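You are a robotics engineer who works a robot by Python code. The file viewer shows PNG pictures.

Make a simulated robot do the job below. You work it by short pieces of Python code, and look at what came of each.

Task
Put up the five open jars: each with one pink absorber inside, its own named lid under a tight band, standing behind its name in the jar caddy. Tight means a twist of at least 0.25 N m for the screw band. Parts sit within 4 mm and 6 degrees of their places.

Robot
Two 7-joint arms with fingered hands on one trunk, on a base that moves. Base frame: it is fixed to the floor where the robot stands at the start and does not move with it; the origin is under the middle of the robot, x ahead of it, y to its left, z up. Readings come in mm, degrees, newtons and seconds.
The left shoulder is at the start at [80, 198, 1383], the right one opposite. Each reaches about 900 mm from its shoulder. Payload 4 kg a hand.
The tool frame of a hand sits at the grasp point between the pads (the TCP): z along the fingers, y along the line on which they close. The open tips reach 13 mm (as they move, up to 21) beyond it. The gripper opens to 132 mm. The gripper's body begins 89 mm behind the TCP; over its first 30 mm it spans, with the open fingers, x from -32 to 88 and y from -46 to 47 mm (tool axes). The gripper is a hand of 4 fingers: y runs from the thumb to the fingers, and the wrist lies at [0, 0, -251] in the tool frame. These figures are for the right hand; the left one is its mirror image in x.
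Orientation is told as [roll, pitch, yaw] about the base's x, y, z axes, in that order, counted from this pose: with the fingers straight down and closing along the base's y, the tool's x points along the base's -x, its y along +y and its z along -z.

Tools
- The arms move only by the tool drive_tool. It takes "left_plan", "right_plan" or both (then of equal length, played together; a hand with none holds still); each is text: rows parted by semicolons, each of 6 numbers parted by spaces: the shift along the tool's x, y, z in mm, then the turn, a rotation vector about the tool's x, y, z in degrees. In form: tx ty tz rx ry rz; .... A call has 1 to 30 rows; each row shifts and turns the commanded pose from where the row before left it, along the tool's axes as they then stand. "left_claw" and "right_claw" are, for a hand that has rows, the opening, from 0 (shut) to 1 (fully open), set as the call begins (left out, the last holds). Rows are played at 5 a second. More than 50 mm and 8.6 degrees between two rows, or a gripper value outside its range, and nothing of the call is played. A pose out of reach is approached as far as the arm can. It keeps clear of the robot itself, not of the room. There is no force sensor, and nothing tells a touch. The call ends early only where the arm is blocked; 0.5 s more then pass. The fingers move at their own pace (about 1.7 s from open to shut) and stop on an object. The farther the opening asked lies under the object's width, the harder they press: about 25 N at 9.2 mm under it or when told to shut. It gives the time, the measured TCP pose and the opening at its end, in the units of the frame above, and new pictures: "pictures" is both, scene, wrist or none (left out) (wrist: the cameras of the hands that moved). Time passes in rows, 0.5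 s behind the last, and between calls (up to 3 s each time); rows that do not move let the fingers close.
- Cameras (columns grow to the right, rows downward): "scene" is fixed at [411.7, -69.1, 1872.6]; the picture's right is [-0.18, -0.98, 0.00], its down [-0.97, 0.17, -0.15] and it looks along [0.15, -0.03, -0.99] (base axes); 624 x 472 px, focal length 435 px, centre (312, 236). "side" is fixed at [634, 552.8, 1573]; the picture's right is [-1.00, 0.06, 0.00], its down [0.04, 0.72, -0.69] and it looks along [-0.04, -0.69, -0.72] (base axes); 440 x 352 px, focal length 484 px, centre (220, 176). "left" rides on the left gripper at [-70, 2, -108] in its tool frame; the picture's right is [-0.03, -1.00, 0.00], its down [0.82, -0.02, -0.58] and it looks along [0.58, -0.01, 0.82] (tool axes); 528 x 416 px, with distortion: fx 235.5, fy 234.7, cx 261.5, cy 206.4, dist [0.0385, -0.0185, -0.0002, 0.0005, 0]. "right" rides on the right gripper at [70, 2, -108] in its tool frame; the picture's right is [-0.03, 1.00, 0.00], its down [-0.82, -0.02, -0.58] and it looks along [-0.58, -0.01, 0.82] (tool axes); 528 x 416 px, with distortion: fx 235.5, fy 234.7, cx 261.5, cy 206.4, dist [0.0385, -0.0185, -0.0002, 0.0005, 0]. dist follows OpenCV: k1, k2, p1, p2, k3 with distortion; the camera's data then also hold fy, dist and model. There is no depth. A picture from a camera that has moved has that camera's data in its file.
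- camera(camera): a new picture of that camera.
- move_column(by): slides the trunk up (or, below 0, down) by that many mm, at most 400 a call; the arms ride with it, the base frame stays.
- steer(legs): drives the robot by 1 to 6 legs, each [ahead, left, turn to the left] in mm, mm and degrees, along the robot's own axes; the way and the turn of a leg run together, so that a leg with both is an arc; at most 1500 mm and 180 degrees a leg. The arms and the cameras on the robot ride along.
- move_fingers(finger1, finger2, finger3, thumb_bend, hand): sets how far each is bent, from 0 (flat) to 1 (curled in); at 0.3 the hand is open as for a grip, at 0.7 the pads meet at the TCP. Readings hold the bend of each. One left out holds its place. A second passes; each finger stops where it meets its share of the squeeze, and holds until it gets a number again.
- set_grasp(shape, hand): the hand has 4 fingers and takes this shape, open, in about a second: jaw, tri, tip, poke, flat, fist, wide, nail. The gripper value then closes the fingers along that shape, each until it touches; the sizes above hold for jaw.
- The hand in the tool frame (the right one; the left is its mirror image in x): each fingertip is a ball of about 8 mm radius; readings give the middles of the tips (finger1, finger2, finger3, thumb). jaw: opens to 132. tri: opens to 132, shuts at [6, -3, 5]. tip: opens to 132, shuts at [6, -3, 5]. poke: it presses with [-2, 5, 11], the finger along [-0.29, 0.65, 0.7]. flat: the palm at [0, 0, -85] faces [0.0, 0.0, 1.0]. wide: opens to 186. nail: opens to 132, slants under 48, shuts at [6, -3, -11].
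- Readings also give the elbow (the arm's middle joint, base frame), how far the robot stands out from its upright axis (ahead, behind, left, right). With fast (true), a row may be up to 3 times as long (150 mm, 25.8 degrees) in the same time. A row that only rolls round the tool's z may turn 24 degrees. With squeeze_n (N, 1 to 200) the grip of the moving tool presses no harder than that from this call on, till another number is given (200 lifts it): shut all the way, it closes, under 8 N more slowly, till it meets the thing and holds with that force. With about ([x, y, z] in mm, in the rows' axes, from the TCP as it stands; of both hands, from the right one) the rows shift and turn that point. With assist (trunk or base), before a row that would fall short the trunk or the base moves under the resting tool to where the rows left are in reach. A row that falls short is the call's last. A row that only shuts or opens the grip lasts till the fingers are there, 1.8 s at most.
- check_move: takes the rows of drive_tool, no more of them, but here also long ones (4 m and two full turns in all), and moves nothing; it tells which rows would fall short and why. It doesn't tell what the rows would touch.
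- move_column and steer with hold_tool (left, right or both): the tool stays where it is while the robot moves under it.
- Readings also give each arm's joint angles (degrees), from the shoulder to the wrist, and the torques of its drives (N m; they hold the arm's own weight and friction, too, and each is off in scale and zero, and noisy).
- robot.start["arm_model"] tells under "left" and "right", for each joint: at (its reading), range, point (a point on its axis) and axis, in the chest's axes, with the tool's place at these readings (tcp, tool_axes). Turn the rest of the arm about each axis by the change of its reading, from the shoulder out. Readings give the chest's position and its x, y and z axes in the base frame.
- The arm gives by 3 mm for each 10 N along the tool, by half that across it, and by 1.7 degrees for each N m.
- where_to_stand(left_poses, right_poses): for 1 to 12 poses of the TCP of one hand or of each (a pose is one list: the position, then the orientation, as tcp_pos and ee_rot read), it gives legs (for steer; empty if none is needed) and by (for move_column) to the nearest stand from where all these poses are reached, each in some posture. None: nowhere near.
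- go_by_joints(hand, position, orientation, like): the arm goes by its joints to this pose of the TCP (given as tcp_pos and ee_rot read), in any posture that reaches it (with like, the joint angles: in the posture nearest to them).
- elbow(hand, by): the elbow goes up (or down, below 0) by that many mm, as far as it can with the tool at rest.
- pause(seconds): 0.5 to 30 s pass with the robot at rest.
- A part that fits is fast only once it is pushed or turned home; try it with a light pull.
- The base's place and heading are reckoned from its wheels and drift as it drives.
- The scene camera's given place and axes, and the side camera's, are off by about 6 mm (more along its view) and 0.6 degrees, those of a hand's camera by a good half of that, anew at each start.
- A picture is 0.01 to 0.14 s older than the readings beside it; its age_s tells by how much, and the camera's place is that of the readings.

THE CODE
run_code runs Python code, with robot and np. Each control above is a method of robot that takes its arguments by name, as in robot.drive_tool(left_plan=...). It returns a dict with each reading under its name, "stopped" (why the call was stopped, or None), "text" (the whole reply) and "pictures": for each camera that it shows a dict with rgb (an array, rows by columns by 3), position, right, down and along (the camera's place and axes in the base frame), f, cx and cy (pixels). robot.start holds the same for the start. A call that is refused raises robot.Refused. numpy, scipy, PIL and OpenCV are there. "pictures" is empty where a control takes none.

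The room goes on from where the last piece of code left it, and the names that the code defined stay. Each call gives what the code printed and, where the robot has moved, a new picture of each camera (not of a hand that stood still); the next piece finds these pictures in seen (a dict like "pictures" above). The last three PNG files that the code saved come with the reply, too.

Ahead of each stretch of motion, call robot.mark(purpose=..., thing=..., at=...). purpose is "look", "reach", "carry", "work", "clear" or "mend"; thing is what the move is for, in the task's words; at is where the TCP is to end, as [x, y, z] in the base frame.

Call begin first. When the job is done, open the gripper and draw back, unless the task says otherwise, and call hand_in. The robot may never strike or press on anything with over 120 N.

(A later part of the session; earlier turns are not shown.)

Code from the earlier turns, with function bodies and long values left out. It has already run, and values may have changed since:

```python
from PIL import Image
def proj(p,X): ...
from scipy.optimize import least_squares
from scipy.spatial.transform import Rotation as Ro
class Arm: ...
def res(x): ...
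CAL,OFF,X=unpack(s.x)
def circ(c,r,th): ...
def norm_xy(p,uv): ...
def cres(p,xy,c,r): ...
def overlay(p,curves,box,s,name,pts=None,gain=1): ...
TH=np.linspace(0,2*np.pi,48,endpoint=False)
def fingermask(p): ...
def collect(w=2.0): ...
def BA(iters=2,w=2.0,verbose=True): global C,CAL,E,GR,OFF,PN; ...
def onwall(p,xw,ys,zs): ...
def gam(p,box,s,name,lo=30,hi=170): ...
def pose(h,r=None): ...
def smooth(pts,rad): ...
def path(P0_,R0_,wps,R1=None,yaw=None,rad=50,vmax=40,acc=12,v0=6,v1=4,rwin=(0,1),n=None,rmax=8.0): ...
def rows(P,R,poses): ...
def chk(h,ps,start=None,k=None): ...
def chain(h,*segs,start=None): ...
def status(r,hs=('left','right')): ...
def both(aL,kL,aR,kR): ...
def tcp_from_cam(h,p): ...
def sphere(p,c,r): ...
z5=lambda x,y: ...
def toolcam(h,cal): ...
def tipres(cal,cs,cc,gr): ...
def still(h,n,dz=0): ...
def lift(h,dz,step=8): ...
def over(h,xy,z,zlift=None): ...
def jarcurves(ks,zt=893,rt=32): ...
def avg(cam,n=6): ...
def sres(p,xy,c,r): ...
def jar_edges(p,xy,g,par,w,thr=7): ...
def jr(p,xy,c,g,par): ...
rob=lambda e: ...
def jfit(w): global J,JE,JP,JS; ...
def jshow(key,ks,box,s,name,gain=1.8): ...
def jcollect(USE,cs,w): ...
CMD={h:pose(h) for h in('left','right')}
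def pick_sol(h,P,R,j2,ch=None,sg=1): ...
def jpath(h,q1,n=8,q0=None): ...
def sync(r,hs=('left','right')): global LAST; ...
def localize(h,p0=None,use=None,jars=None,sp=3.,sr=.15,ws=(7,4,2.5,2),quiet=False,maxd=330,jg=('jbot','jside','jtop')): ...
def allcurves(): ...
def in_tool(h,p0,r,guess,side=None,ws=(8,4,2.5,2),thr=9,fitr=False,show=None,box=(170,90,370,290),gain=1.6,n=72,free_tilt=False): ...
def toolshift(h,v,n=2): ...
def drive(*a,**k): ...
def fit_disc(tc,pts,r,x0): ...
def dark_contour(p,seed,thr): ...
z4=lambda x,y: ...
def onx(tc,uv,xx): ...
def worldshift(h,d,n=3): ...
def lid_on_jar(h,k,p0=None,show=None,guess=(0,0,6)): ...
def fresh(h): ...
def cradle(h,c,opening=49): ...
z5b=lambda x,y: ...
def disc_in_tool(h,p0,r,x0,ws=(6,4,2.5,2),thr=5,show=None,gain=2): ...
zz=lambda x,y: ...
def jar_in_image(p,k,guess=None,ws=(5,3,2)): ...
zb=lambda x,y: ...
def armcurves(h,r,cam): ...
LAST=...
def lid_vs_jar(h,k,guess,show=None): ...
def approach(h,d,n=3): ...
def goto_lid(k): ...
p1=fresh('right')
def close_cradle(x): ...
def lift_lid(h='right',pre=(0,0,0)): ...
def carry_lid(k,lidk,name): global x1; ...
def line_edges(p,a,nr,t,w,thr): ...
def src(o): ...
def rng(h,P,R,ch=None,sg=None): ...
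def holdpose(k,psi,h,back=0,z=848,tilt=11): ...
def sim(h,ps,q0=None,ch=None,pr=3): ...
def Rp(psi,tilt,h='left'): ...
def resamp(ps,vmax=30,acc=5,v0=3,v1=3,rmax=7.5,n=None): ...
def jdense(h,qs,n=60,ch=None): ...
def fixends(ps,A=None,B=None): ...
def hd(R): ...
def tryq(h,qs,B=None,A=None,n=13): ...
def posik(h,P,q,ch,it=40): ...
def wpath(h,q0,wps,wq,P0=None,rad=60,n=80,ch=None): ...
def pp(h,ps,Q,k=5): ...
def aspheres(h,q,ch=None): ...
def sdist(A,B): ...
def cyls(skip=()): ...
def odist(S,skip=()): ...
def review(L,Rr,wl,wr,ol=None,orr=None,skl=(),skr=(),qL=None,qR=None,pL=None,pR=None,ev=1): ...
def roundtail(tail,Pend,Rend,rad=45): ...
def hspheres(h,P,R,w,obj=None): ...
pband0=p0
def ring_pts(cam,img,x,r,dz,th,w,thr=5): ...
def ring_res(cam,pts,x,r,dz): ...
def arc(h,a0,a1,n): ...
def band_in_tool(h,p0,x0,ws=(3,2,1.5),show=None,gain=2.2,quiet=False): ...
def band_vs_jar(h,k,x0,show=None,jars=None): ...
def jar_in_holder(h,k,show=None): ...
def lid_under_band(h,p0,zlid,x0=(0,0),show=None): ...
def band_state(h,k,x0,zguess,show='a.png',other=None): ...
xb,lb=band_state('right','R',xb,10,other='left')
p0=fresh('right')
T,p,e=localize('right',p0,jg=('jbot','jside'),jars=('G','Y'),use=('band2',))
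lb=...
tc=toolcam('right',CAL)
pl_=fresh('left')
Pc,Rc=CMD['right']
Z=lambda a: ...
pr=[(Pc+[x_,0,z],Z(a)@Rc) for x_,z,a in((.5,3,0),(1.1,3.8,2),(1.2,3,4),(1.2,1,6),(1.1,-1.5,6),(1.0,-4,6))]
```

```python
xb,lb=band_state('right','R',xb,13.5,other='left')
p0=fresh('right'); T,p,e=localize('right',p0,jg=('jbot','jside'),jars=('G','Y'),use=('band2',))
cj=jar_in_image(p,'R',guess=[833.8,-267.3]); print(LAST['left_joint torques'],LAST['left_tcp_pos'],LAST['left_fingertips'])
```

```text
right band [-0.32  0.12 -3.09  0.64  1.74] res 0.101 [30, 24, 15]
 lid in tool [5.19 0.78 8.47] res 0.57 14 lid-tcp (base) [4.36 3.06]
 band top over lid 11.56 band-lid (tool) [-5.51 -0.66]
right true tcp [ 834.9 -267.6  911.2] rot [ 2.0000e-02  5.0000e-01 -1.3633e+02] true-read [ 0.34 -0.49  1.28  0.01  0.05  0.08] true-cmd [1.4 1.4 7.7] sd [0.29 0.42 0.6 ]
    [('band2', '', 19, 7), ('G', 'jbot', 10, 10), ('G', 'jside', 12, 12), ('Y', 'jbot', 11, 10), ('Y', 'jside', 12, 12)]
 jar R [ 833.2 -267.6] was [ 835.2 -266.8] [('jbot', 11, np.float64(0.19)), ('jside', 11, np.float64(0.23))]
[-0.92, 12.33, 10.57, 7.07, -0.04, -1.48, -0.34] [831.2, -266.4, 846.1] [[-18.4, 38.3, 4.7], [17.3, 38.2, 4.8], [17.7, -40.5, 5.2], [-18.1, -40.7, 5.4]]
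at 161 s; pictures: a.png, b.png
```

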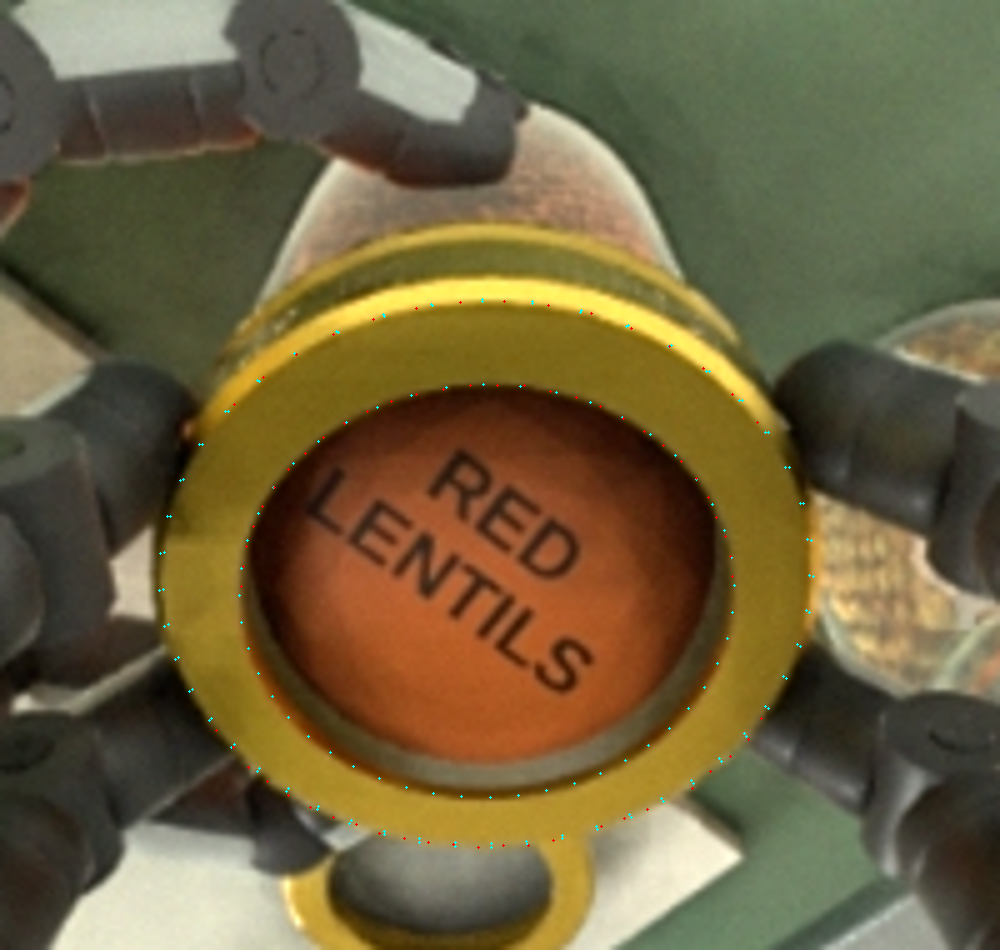

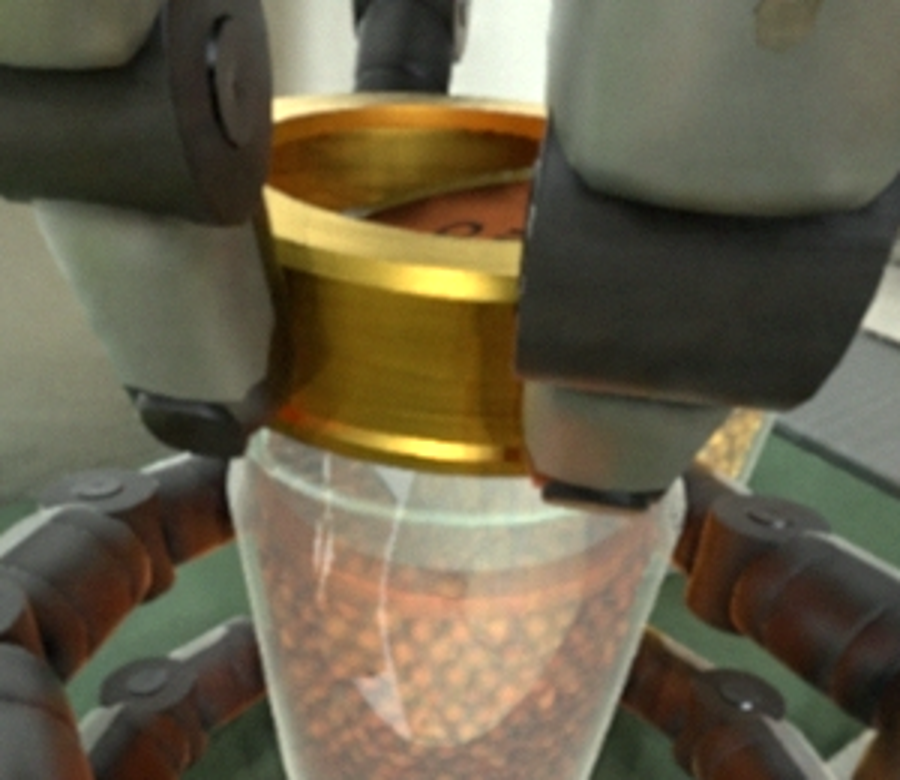

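```python
p0=fresh('right'); tc=toolcam('right',CAL); tc['rgb']=p0['rgb']; img=p0['rgb'].astype(float)
Image.fromarray(np.clip(p0['rgb']*3.,0,255).astype(np.uint8)).crop((205,135,325,240)).resize((1080,945),Image.BICUBIC).save('b.png')
# label edge points read from the enlarged picture, then refined
pts=np.array([[252,560],[262,625],[290,680],[330,718],[400,752],[485,765],[570,750],[640,710],[690,645],[714,570],[712,520]])/5+[165,70]-.5
x,e=fit_disc(tc,pts,26.7,[0,0,10,0,-8]); print(x.round(1),e)
for w in(2,1.5):
    E=ring_pts(tc,img,x,26.7,0,arc('right',85,280,40),w,4); x,e=fit_disc(tc,E,26.7,x); print(x.round(1),round(e,2),len(E))
xl=x; Rx=Ro.from_rotvec(np.radians([x[3],x[4],0]))
overlay(tc,[x[:3]+Rx.apply(np.c_[r_*np.cos(TH),r_*np.sin(TH),0*TH]) for r_ in(26.7,32.5)],(200,130,330,240),8,'a.png',E,3)
Rr_=tcp_from_cam('right',p0)[1]; print('lid centre',(T+Rr_@x[:3]).round(1),'normal up',(-Rr_@Rx.apply([0,0,1.])).round(3),'jar',cj)
print('band bottom centre',(T+Rr_@(xb[:3]+Ro.from_rotvec(np.radians([xb[3],xb[4],0])).apply([0,0,17.5]))).round(1))
pl_=fresh('left'); Image.fromarray(np.clip(pl_['rgb']*2.4,0,255).astype(np.uint8)).crop((180,20,380,190)).resize((1200,1020),Image.BICUBIC).save('c.png')
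```

```text
[-1.7 -0.2  6.6  2.1 -1.9] 0.12617276324492044
[  3.3  -1.    5.6  -4.4 -14.1] 0.06 38
[  2.6  -0.7   6.3  -3.  -13.5] 0.07 32
lid centre [ 836.3 -265.3  905. ] normal up [0.127 0.193 0.973] jar [ 833.23177338 -267.59018397]
band bottom centre [ 835.1 -267.3  896.8]
at 161 s; pictures: b.png, a.png, c.png
```

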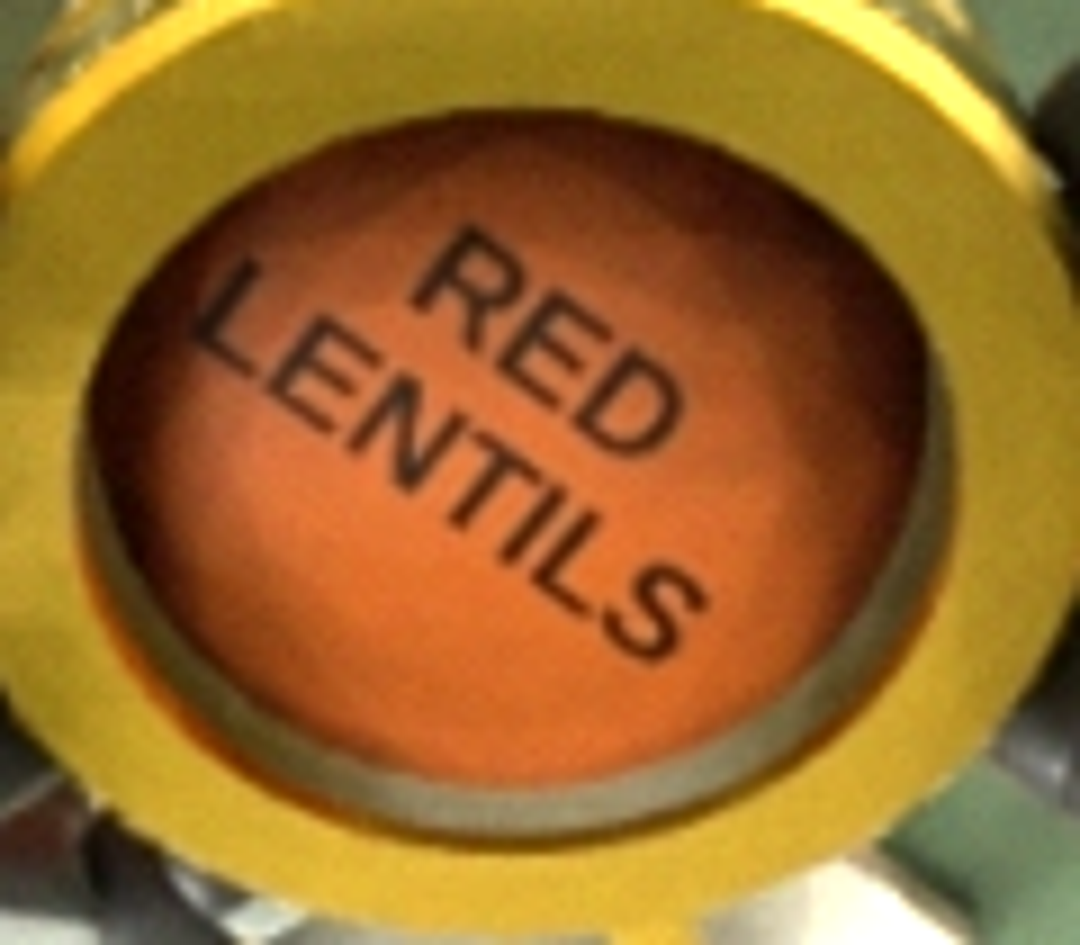

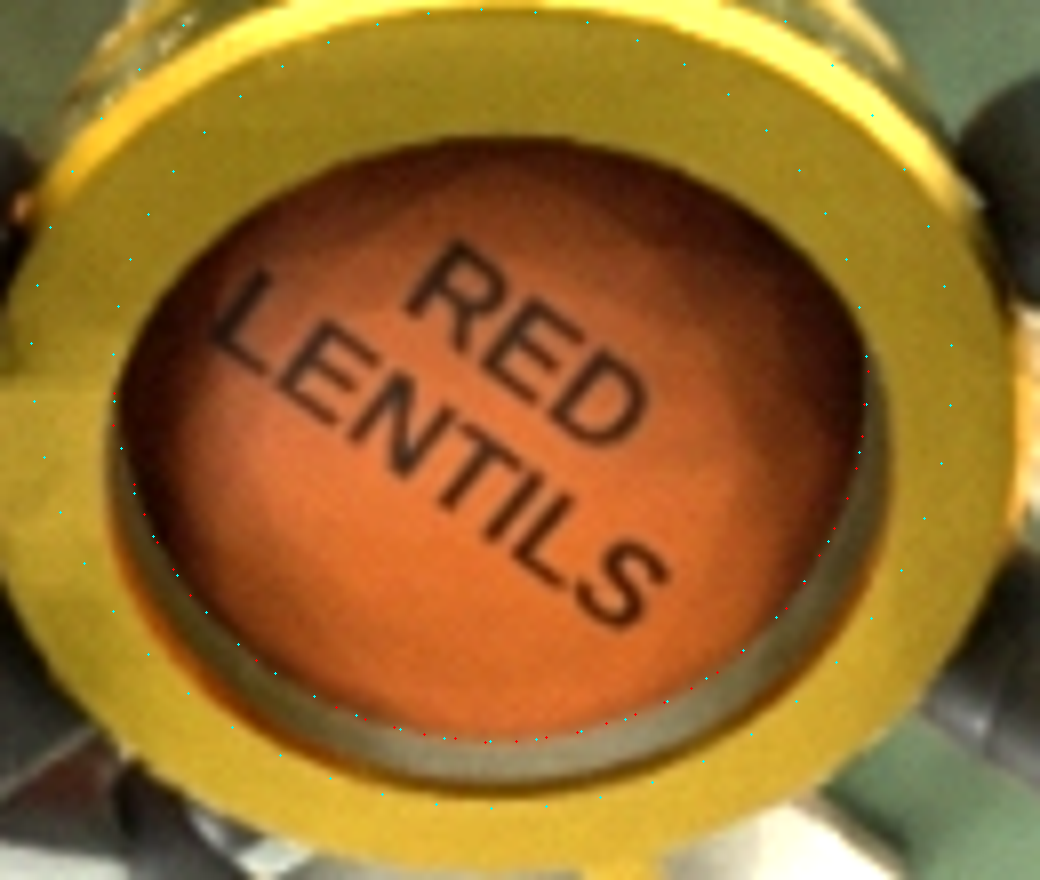

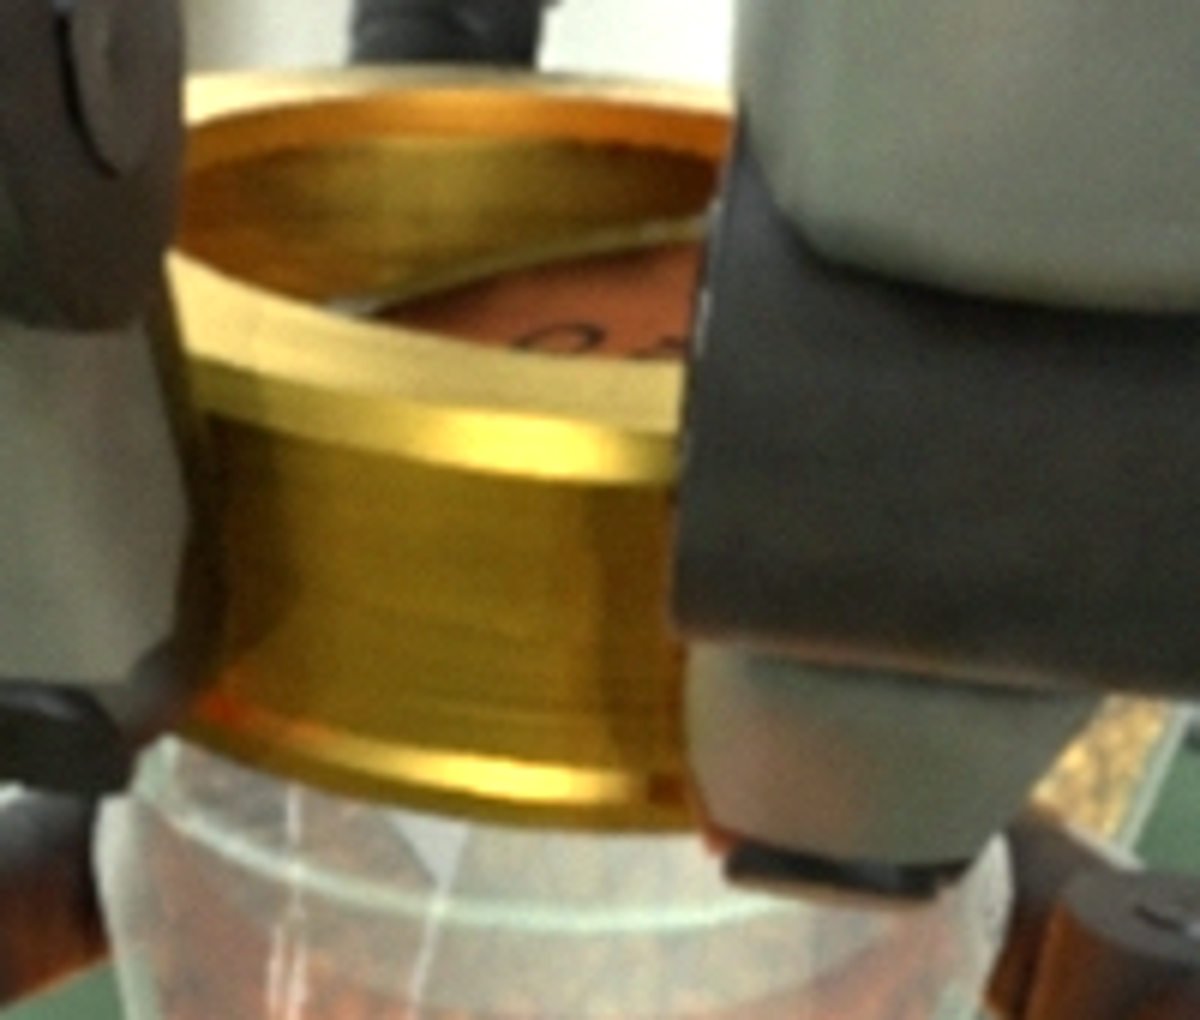

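```python
pics={k:v for k,v in globals().items() if isinstance(v,dict) and 'rgb' in v}
print({k:(v['rgb'].shape,np.round(v['position'])) for k,v in pics.items()})
tc=toolcam('right',CAL); img=pband0['rgb'].astype(float); xb0=np.array([0.52,-1.26,-1.67,0,0])
for nm,r_,dz,a in(('bore bottom',33,17.2,(140,220,20)),('bead outer',37,17.2,(-35,35,16)),('flange under',26.64,2,(140,220,16)),('chamfer low',36.3,2,(-45,45,16))):
    E=ring_pts(tc,img,xb0,r_,dz,arc('right',*a),1.5,4)
    print(nm,len(E),[(z,(ring_res(tc,E,xb0,0,z)).mean().round(2),(ring_res(tc,E,xb0,0,z)).std().round(2)) for z in(dz-2,dz-1,dz,dz+1,dz+2)])
Image.fromarray(np.clip(pband0['rgb']*2.6,0,255).astype(np.uint8)).crop((205,185,320,245)).resize((115*10,600),Image.BICUBIC).save('a.png')
```

```text
{'p': ((416, 528, 3), array([ 884., -221., 1023.])), 'a': ((472, 624, 3), array([ 412.,  -72., 1871.])), 'pl_': ((416, 528, 3), array([ 758., -211.,  934.])), 'pr_': ((416, 528, 3), array([ 562., -349.,  935.])), 'p0': ((416, 528, 3), array([ 886., -221., 1019.])), 'tc': ((416, 528, 3), array([  68.,    0., -111.])), 'p1': ((416, 528, 3), array([559., -18., 931.])), 'tcr': ((416, 528, 3), array([  68.,    0., -111.])), 'pc': ((472, 624, 3), array([ 412.,  -72., 1871.])), 'pband0': ((416, 528, 3), array([ 773., -294.,  932.])), 'pbandcam': ((416, 528, 3), array([ 772., -292.,  936.])), 'pL_': ((416, 528, 3), array([ 653., -142.,  971.]))}
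bore bottom 20 [(15.2, np.float64(31.56), np.float64(0.17)), (16.2, np.float64(32.31), np.float64(0.16)), (17.2, np.float64(33.06), np.float64(0.16)), (18.2, np.float64(33.8), np.float64(0.17)), (19.2, np.float64(34.55), np.float64(0.19))]
bead outer 15 [(15.2, np.float64(37.11), np.float64(0.09)), (16.2, np.float64(36.9), np.float64(0.08)), (17.2, np.float64(36.69), np.float64(0.09)), (18.2, np.float64(36.48), np.float64(0.1)), (19.2, np.float64(36.28), np.float64(0.13))]
flange under 11 [(0, np.float64(25.06), np.float64(0.15)), (1, np.float64(25.87), np.float64(0.14)), (2, np.float64(26.68), np.float64(0.14)), (3, np.float64(27.5), np.float64(0.14)), (4, np.float64(28.32), np.float64(0.15))]
chamfer low 14 [(0, np.float64(36.51), np.float64(0.05)), (1, np.float64(36.28), np.float64(0.05)), (2, np.float64(36.05), np.float64(0.09)), (3, np.float64(35.83), np.float64(0.14)), (4, np.float64(35.6), np.float64(0.2))]
at 161 s; pictures: a.png
```

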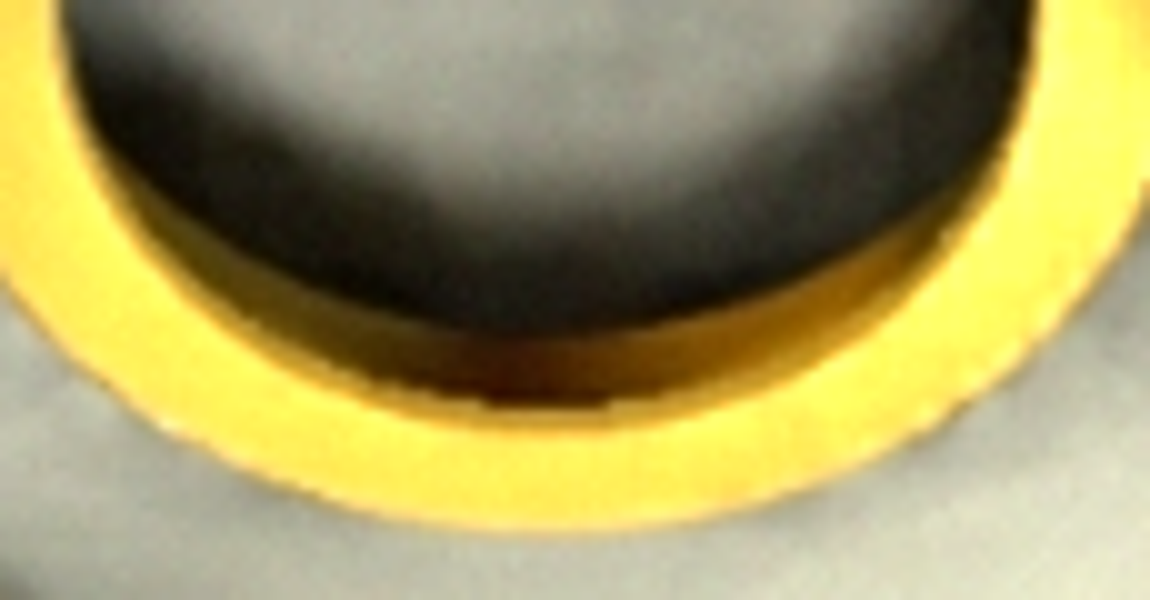

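```python
tc=toolcam('right',CAL); img=p1['rgb'].astype(float); xl_=disc_in_tool('right',p1,26.7,[-.1,.6,-3.8,0,0],ws=(3,2,1.5))
for nm,r_,dz,a in(('far',32.5,0,(160,200,14)),('left',32.5,0,(-115,-75,12)),('right',32.5,0,(75,115,12)),('near',32.5,2,(-15,15,12))):
    E=ring_pts(tc,img,xl_,r_,dz,arc('right',*a),2,4)
    print(nm,len(E),[(z,(ring_res(tc,E,xl_,0,z)).mean().round(2),(ring_res(tc,E,xl_,0,z)).std().round(2)) for z in(0,1,2,3)])
# band height from the holder's camera now: top edge and bottom edge near side
TL,pL2,e=localize('left',pl_,jg=('jbot','jside'),use=(),jars=('G',),quiet=True,sp=2.)
Rr_=tcp_from_cam('right',p0)[1]; Rx=Ro.from_rotvec(np.radians([xb[3],xb[4],0]))
cur=[T+(xb[:3]+Rx.apply(np.c_[r_*np.cos(TH),r_*np.sin(TH),0*TH+dz]))@Rr_.T for r_,dz in((26.64,0),(34.57,0),(36.6,17.2))]
overlay(pL2,cur+[circ(np.r_[cj,894.9],31.25,TH),circ(np.r_[cj,803.1],35.2,TH)],(170,20,380,300),4,'a.png',None,2.3)
```

```text
right disc [-2.3  0.5 -3.1 -0.6 -4.7] res 0.24 47
far 14 [(0, np.float64(32.02), np.float64(0.08)), (1, np.float64(32.83), np.float64(0.08)), (2, np.float64(33.64), np.float64(0.07)), (3, np.float64(34.45), np.float64(0.06))]
left 12 [(0, np.float64(32.63), np.float64(0.21)), (1, np.float64(32.98), np.float64(0.32)), (2, np.float64(33.33), np.float64(0.43)), (3, np.float64(33.69), np.float64(0.54))]
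right 12 [(0, np.float64(32.76), np.float64(0.13)), (1, np.float64(33.1), np.float64(0.22)), (2, np.float64(33.43), np.float64(0.33)), (3, np.float64(33.78), np.float64(0.44))]
near 12 [(0, np.float64(32.88), np.float64(0.42)), (1, np.float64(32.64), np.float64(0.43)), (2, np.float64(32.39), np.float64(0.43)), (3, np.float64(32.15), np.float64(0.44))]
at 161 s; pictures: a.png
```

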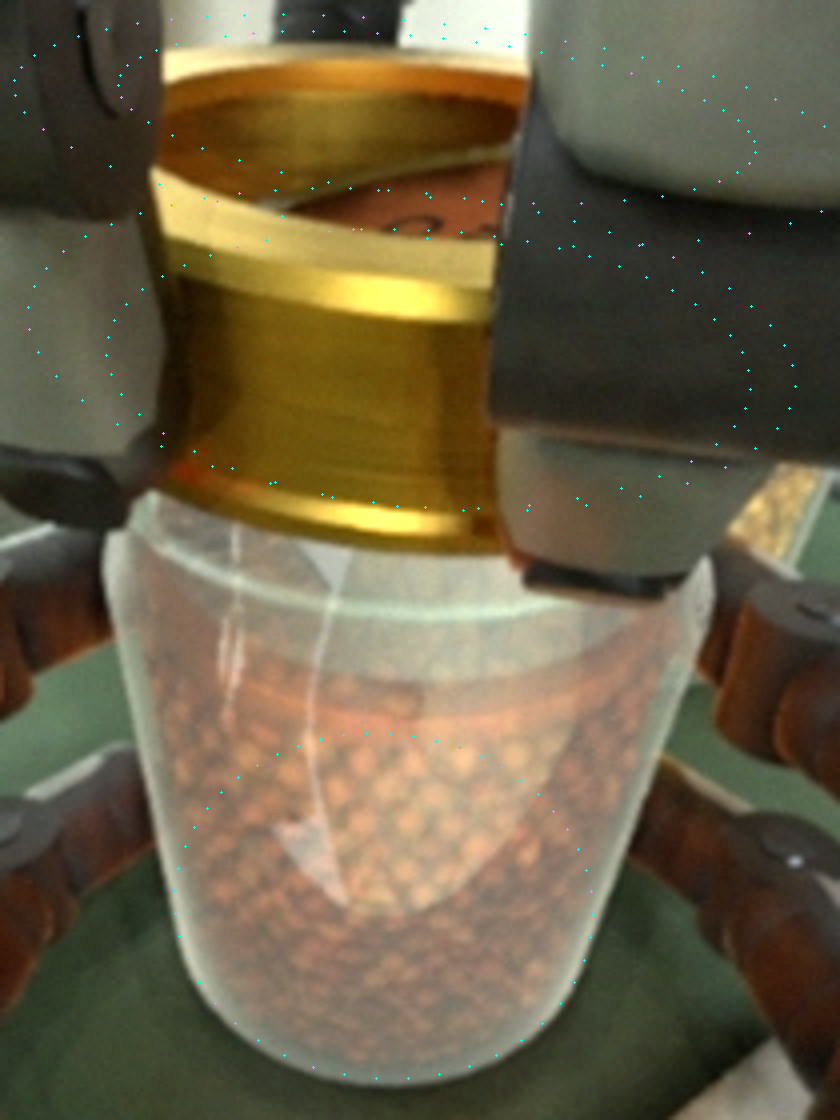

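```python
robot.mark(purpose="mend",thing="screw band and lid of the red lentils jar",at=[833.5,-268.5,916.5])
Pc,Rc=CMD['right']
pr=[(Pc+[-.3*min(1,z/9),0,z],Rc) for z in(4,7.5,9.5,11.5,13)]
r=drive(None,pr,pictures='wrist')
```

```text
t 162.5 stopped None chest [196.4, -158.3, 1322.6]
  right [834.2, -269.8, 916.5] [0.1, 0.0, -136.0] err [1.0, -0.8, 0.0] [-0.07, -0.07, -0.0] w 58.3 
    q [-9.0, 31.7, 37.7, 30.4, 136.8, 123.6, -168.2] tq [-0.05, 12.67, 10.94, 7.75, -0.06, 0.08, 0.04] 
    tips [[17.6, 37.8, 5.1], [-17.9, 37.1, 5.5], [-18.3, -36.6, 5.1], [18.2, -36.6, 4.8]]
at 162 s; pictures: scene, right, side
```

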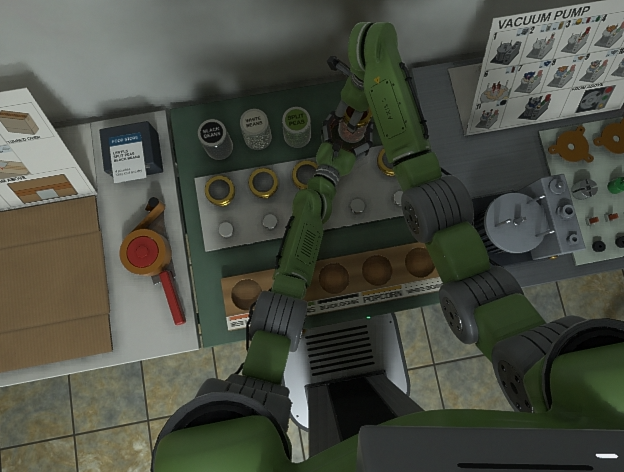

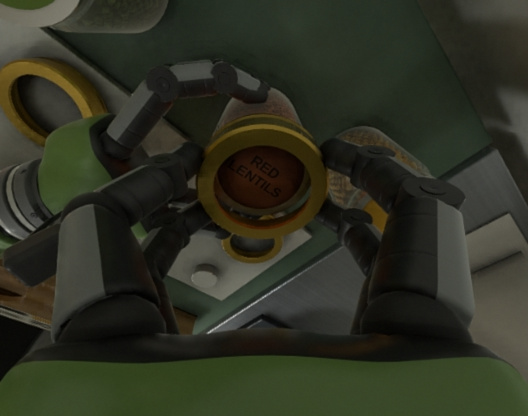

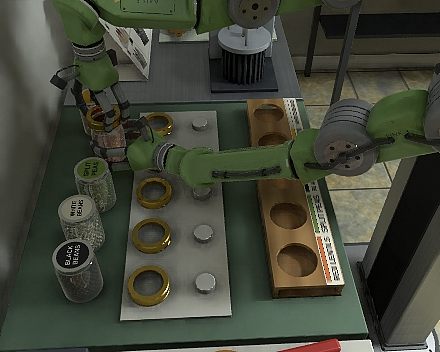

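```python
p0=fresh('right'); T,p,e=localize('right',p0,jg=('jbot','jside'),jars=('G','Y'),use=('band2',))
cj=jar_in_image(p,'R',guess=[833.5,-267.4])
xb=band_in_tool('right',p0,xb)
tc=toolcam('right',CAL); tc['rgb']=p0['rgb']; img=p0['rgb'].astype(float); x=np.array([0,0,T[2]-897.7,0,0])
for w in(4,2.5,1.5):
    E=ring_pts(tc,img,x,26.7,0,arc('right',80,280,44),w,4); x[:3]=least_squares(lambda y:ring_res(tc,E,np.r_[y,0,0],26.7,0),x[:3],loss='soft_l1',f_scale=.15).x
x5,e5=fit_disc(tc,E,26.7,x); print('level fit',x.round(2),'free fit',x5.round(2),e5,len(E))
Rr_=tcp_from_cam('right',p0)[1]; print('lid',(T+Rr_@x[:3]).round(1),'jar',cj.round(1))
overlay(tc,[x[:3]+np.c_[r_*np.cos(TH),r_*np.sin(TH),0*TH] for r_ in(26.7,32.5)],(200,130,330,240),8,'a.png',E,3)
pl_=fresh('left'); Image.fromarray(np.clip(pl_['rgb']*2.4,0,255).astype(np.uint8)).crop((180,20,380,190)).resize((1200,1020),Image.BICUBIC).save('c.png')
```

```text
right true tcp [ 834.3 -268.8  916.3] rot [ 2.0000e-02  4.0000e-02 -1.3617e+02] true-read [-0.21 -0.07  0.33  0.01  0.05  0.06] true-cmd [ 1.1  0.2 -0.2] sd [0.3  0.43 0.58]
    [('band2', '', 19, 8), ('G', 'jbot', 9, 9), ('G', 'jside', 12, 12), ('Y', 'jbot', 11, 11), ('Y', 'jside', 12, 12)]
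 jar R [ 833.1 -267.8] was [ 835.2 -266.8] [('jbot', 10, np.float64(0.11)), ('jside', 12, np.float64(0.05))]
right band [-0.18  0.11 -2.25  0.31  0.45] res 0.096 [30, 25, 15]
level fit [ 0.4  -0.84 18.28  0.    0.  ] free fit [ 0.73 -0.8  18.13  0.21 -0.72] 0.07434328207167348 43
lid [ 834.1 -267.9  898.1] jar [ 833.1 -267.8]
at 162 s; pictures: a.png, c.png
```

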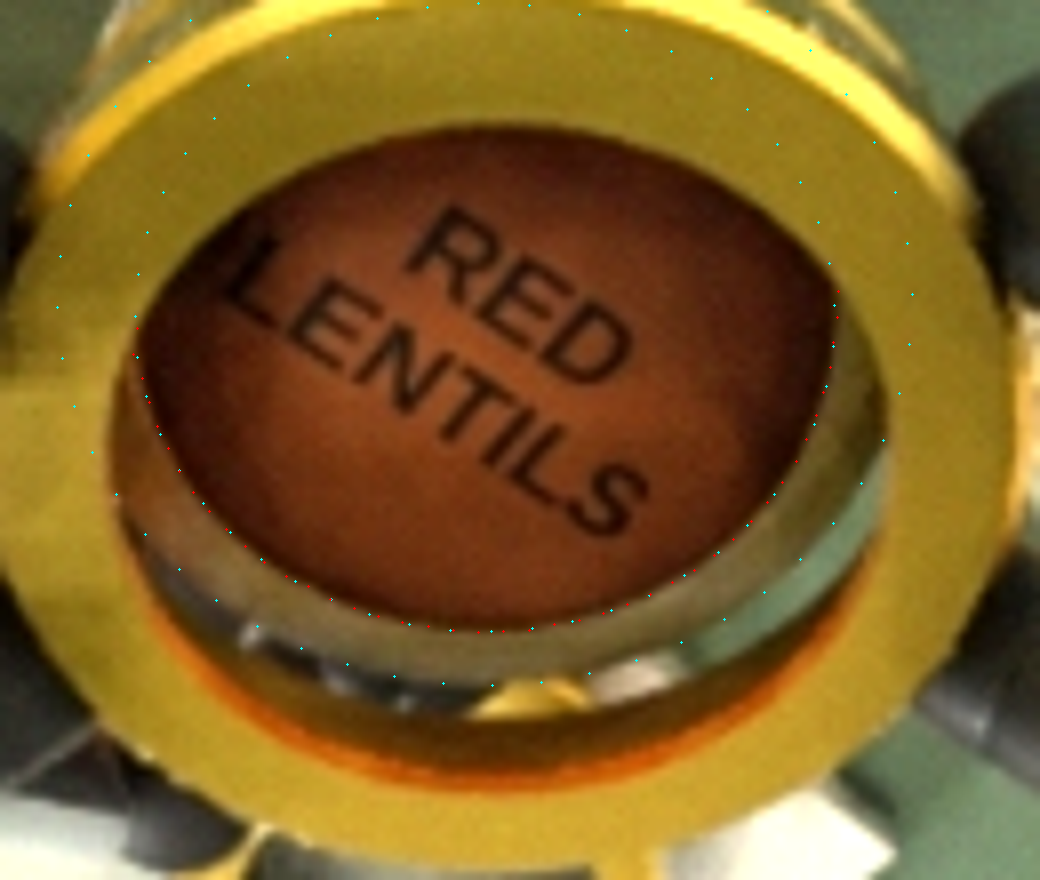

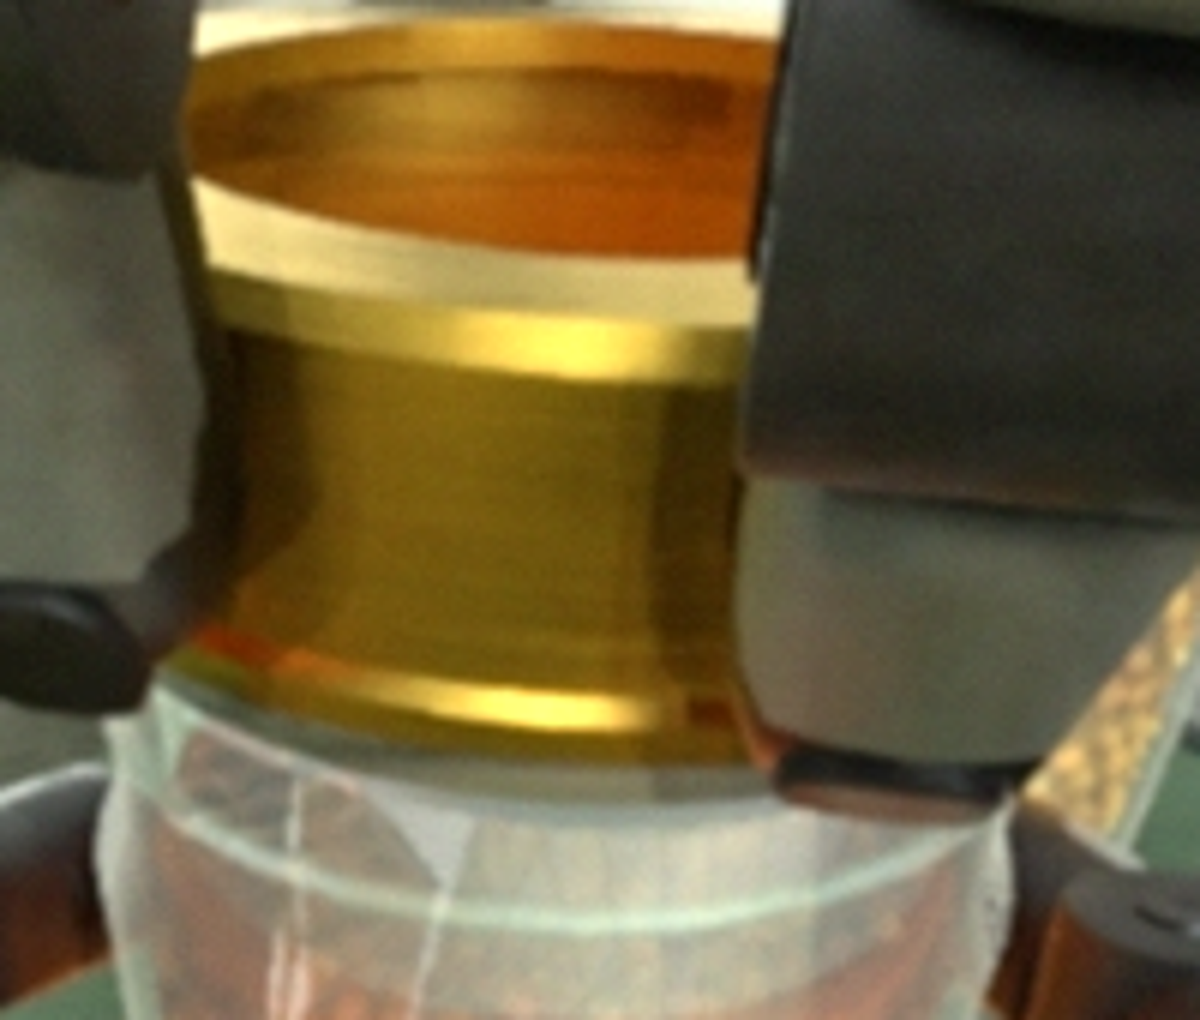

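```python
def measure_bl(h,x0,zg,show='a.png'):
    """band and lid in the tool frame, from one picture; the lid is taken as level in the room"""
    p0=fresh(h); xb=band_in_tool(h,p0,x0); Rm=tcp_from_cam(h,p0)[1]
    tc=toolcam(h,CAL); tc['rgb']=p0['rgb']; img=p0['rgb'].astype(float)
    n=Rm.T@np.array([0,0,-1.]); tl=np.degrees([-n[1],n[0]]); x=np.r_[zg,tl]
    for w in(4,2.5,1.5):
        th=arc(h,80,280,44); Rx=Ro.from_rotvec(np.radians([x[3],x[4],0])); X=x[:3]+Rx.apply(np.c_[26.7*np.cos(th),26.7*np.sin(th),0*th])
        vis=ring_res(tc,proj(tc,X),xb,26.64,2)<-(.7+w*.35)
        E=ring_pts(tc,img,x,26.7,0,th[vis],w,4); s=least_squares(lambda y:ring_res(tc,E,np.r_[y,tl],26.7,0),x[:3],loss='soft_l1',f_scale=.15); x[:3]=s.x
    x5,e5=fit_disc(tc,E,26.7,x)
    cb=xb[:3]+Ro.from_rotvec(np.radians([xb[3],xb[4],0])).apply([0,0,17.5]); d=Rm@(cb-x[:3])
    nb=-Rm@Ro.from_rotvec(np.radians([xb[3],xb[4],0])).apply([0,0,1.])
    print(' lid',x.round(2),'res',np.abs(s.fun).mean().round(2),len(E),'free tilt diff',(x5[3:]-tl).round(1),'| band bottom - lid (base)',d.round(2),'band lean',np.degrees(nb[:2]).round(1))
    if show:
        Rx=Ro.from_rotvec(np.radians([x[3],x[4],0])); overlay(tc,[x[:3]+Rx.apply(np.c_[r_*np.cos(TH),r_*np.sin(TH),0*TH]) for r_ in(26.7,32.5)],(200,120,330,245),7,show,E,3)
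    return xb,x[:3],cb,d
def tiltR(A,th,R):
    """lower the side of the band that faces base direction A (deg) by th deg"""
    a=np.radians(A); return Ro.from_rotvec(np.radians(th)*np.array([-np.sin(a),np.cos(a),0])).as_matrix()@R
def band_rows(h,cb,d,Rlev,A,spec,end=None):
    """spec: (offset along A, height of the band's bottom centre over the lid, tilt, share of 'end' shift)"""
    P,R=CMD[h]; L0=P+R@cb-d; u=np.array([np.cos(np.radians(A)),np.sin(np.radians(A)),0]); out=[]
    for s in spec:
        Rn=tiltR(A,s[2],Rlev); out.append((L0+u*s[0]+[0,0,s[1]]+(np.r_[end,0]*s[3] if end is not None else 0)-Rn@cb,Rn))
    return out
xb,lb,cb,d=measure_bl('right',xb,[.4,-.8,18.3],show=None)
Rlev=CMD['right'][1]
pr=band_rows('right',cb,d,Rlev,0,[(.8,4,2.5),(1.3,4.8,5.5),(1.4,5.2,7)])
print([p.round(1) for p,_ in pr]); chk('right',pr)
r=drive(None,pr,pictures='wrist')
```

```text
right band [-0.17  0.11 -2.26  0.37  0.49] res 0.102 [30, 26, 15]
 lid [ 0.21 -0.83 18.51  0.06 -0.07] res 0.05 40 free tilt diff [ 0.1 -0. ] | band bottom - lid (base) [ 0.4  -0.76  3.28] band lean [-0.2 -0.6]
[array([ 834.2, -268.3,  917.2]), array([ 835.5, -268.3,  918. ]), array([ 836. , -268.3,  918.3])]
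right 3 1 every row is in reach
t 163.4 stopped None chest [196.7, -158.2, 1322.6]
  right [836.1, -267.2, 917.7] [-4.9, -5.1, -135.7] err [0.1, 1.1, -0.6] [-0.03, 0.07, 0.08] w 58.3 
    q [-8.7, 45.6, 27.1, 20.4, 137.5, 124.2, -168.6] tq [0.23, 13.59, 11.06, 8.18, -0.03, 0.13, 0.02] 
    tips [[17.6, 37.8, 5.1], [-17.9, 37.1, 5.5], [-18.3, -36.6, 5.1], [18.2, -36.6, 4.8]]
at 163 s; pictures: scene, right, side
```

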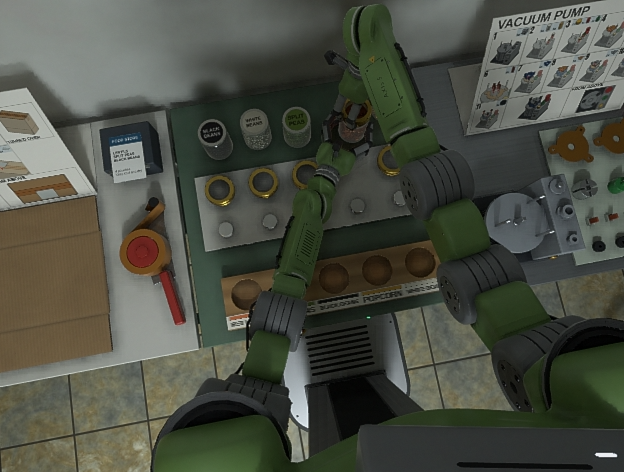

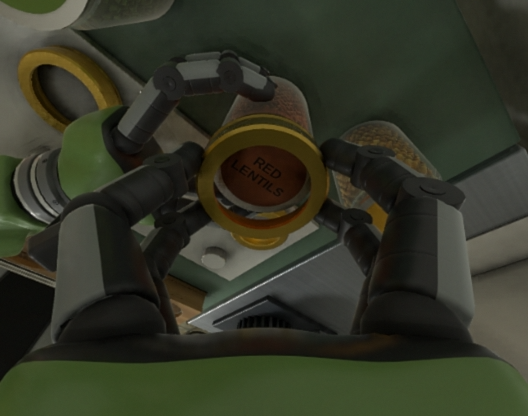

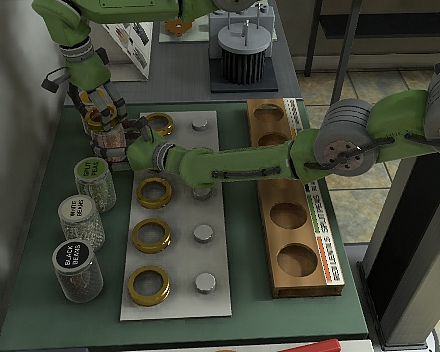

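```python
xb,lb,cb,d=measure_bl('right',xb,tcp_from_cam('right',fresh('right'))[1].T@-np.array([1.4,0,5.2])+cb)
```

```text
right band [-0.09  0.15 -2.28  0.03  0.74] res 0.108 [30, 25, 15]
 lid [-0.87  0.77 20.35 -4.71  5.04] res 0.05 41 free tilt diff [-0.2 -0.2] | band bottom - lid (base) [0.9  1.16 5.06] band lean [ 6.4 -0.4]
at 163 s; pictures: a.png
```

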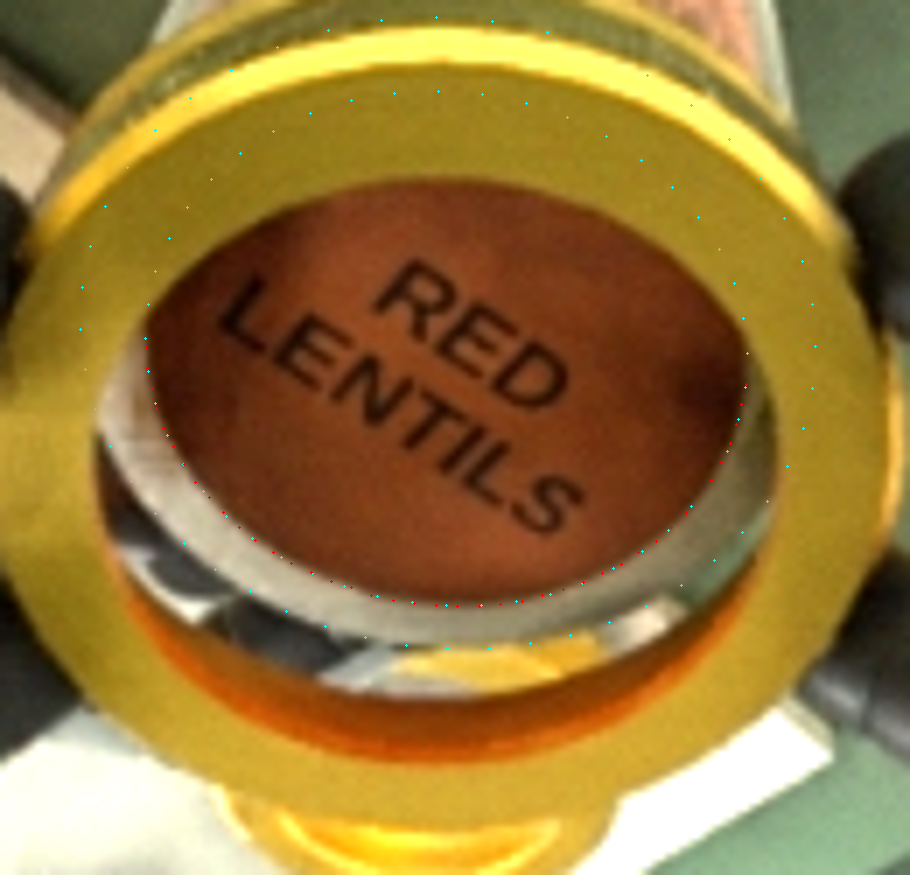

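```python
robot.mark(purpose="carry",thing="screw band for the red lentils jar",at=[833.3,-268,905.0])
pr=band_rows('right',cb,d+[0,.2,0],Rlev,0,[(1.9,4.4,7),(2.0,2.4,7),(1.3,.5,7),(.2,-1.5,7),(-.6,-3.5,6),(-1.1,-5.2,3.5),(-1.4,-6.6,1),(-1.4,-8,0)])
print([p.round(1) for p,_ in pr]); chk('right',pr)
r=drive(None,pr,pictures='wrist')
```

```text
[array([ 837. , -269.6,  917.6]), array([ 837.1, -269.6,  915.6]), array([ 836.4, -269.6,  913.7]), array([ 835.3, -269.6,  911.7]), array([ 834.3, -269.6,  909.8]), array([ 833.1, -269.6,  908.1]), array([ 832.1, -269.6,  906.7]), array([ 831.9, -269.6,  905.3])]
right 8 1 every row is in reach
t 165.6 stopped None chest [196.0, -159.2, 1321.5]
  right [832.6, -268.0, 905.0] [-0.1, 0.0, -136.0] err [0.7, 1.6, -0.3] [0.07, 0.07, -0.0] w 58.3 
    q [-9.1, 30.8, 40.2, 26.1, 139.2, 119.9, -165.9] tq [0.81, 11.93, 10.9, 8.38, -0.21, 0.23, 0.03] 
    tips [[17.6, 37.8, 5.1], [-17.9, 37.1, 5.5], [-18.3, -36.6, 5.1], [18.2, -36.6, 4.8]]
at 166 s; pictures: scene, right, side
```

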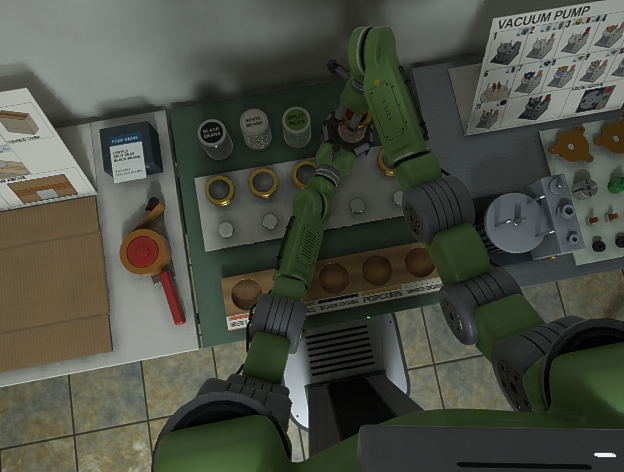

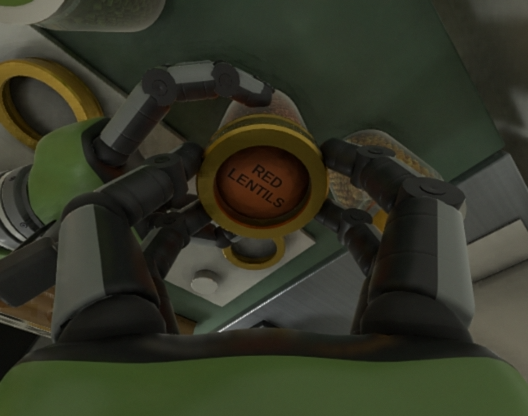

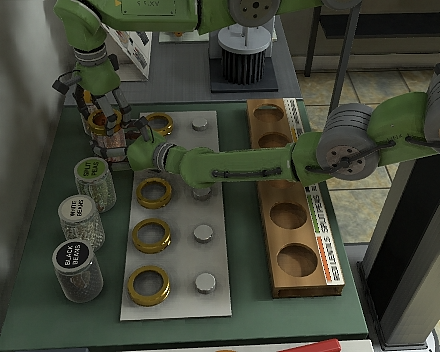

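```python
xb,lb,cb,d=measure_bl('right',xb,[0,0,7.5])
pl_=fresh('left'); Image.fromarray(np.clip(pl_['rgb']*2.4,0,255).astype(np.uint8)).crop((160,20,400,220)).resize((960,800),Image.BICUBIC).save('c.png')
```

```text
right band [-0.15  0.16 -2.08  0.15  0.66] res 0.085 [30, 26, 15]
 lid [ 6.46  0.34  1.61 -0.08 -0.05] res 0.34 31 free tilt diff [ -1.4 -62.4] | band bottom - lid (base) [ -4.77  -4.26 -13.81] band lean [-0.4 -0.7]
at 166 s; pictures: a.png, c.png
```

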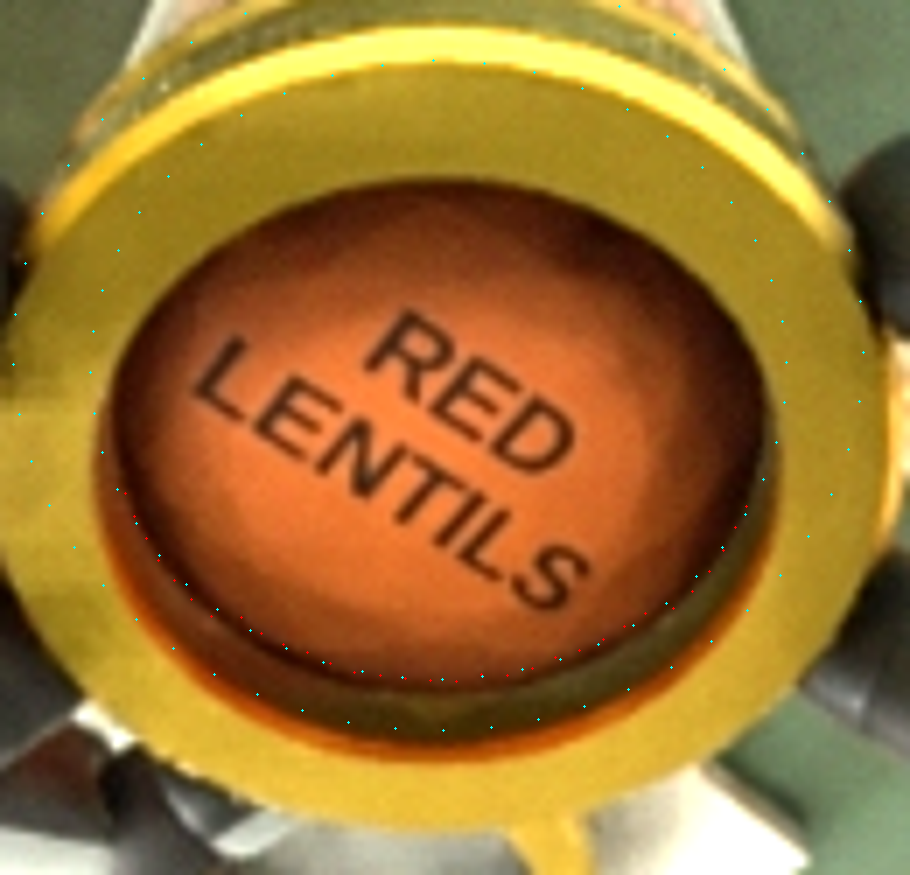

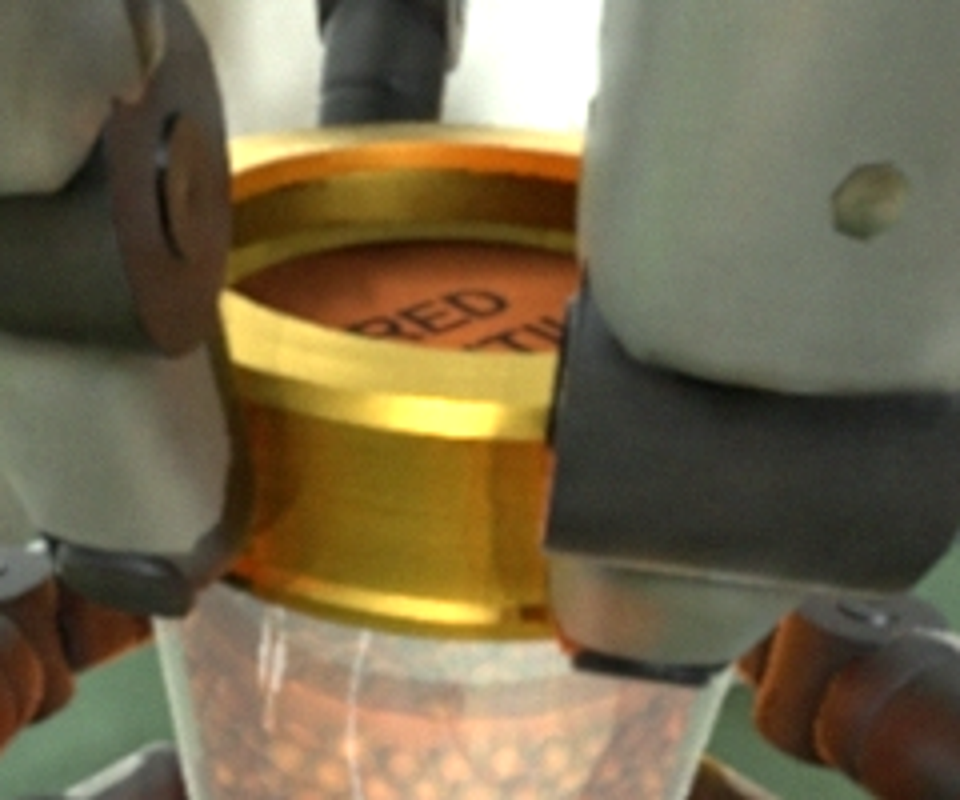

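```python
robot.mark(purpose="work",thing="screw band of the red lentils jar",at=[833.0,-268,897.5])
Pc,Rc=CMD['right']
pr=[(Pc+[.3*a,.6*a,-z],Rc) for a,z in((.5,2.5),(1,5),(1,7),(1,8))]
r=drive(None,pr,pictures='wrist')
```

```text
t 166.6 stopped None chest [194.8, -158.0, 1320.4]
  right [833.3, -268.6, 903.7] [0.0, 0.1, -136.1] err [1.1, 0.4, 6.4] [0.07, -0.07, -0.1] w 58.3 
    q [-9.1, 31.3, 39.3, 26.1, 139.7, 119.0, -165.4] tq [0.51, 8.31, 7.23, 4.4, -0.22, -0.49, 0.09] 
    tips [[17.6, 37.8, 5.1], [-17.9, 37.1, 5.5], [-18.3, -36.6, 5.1], [18.2, -36.6, 4.8]]
at 167 s; pictures: scene, side
```

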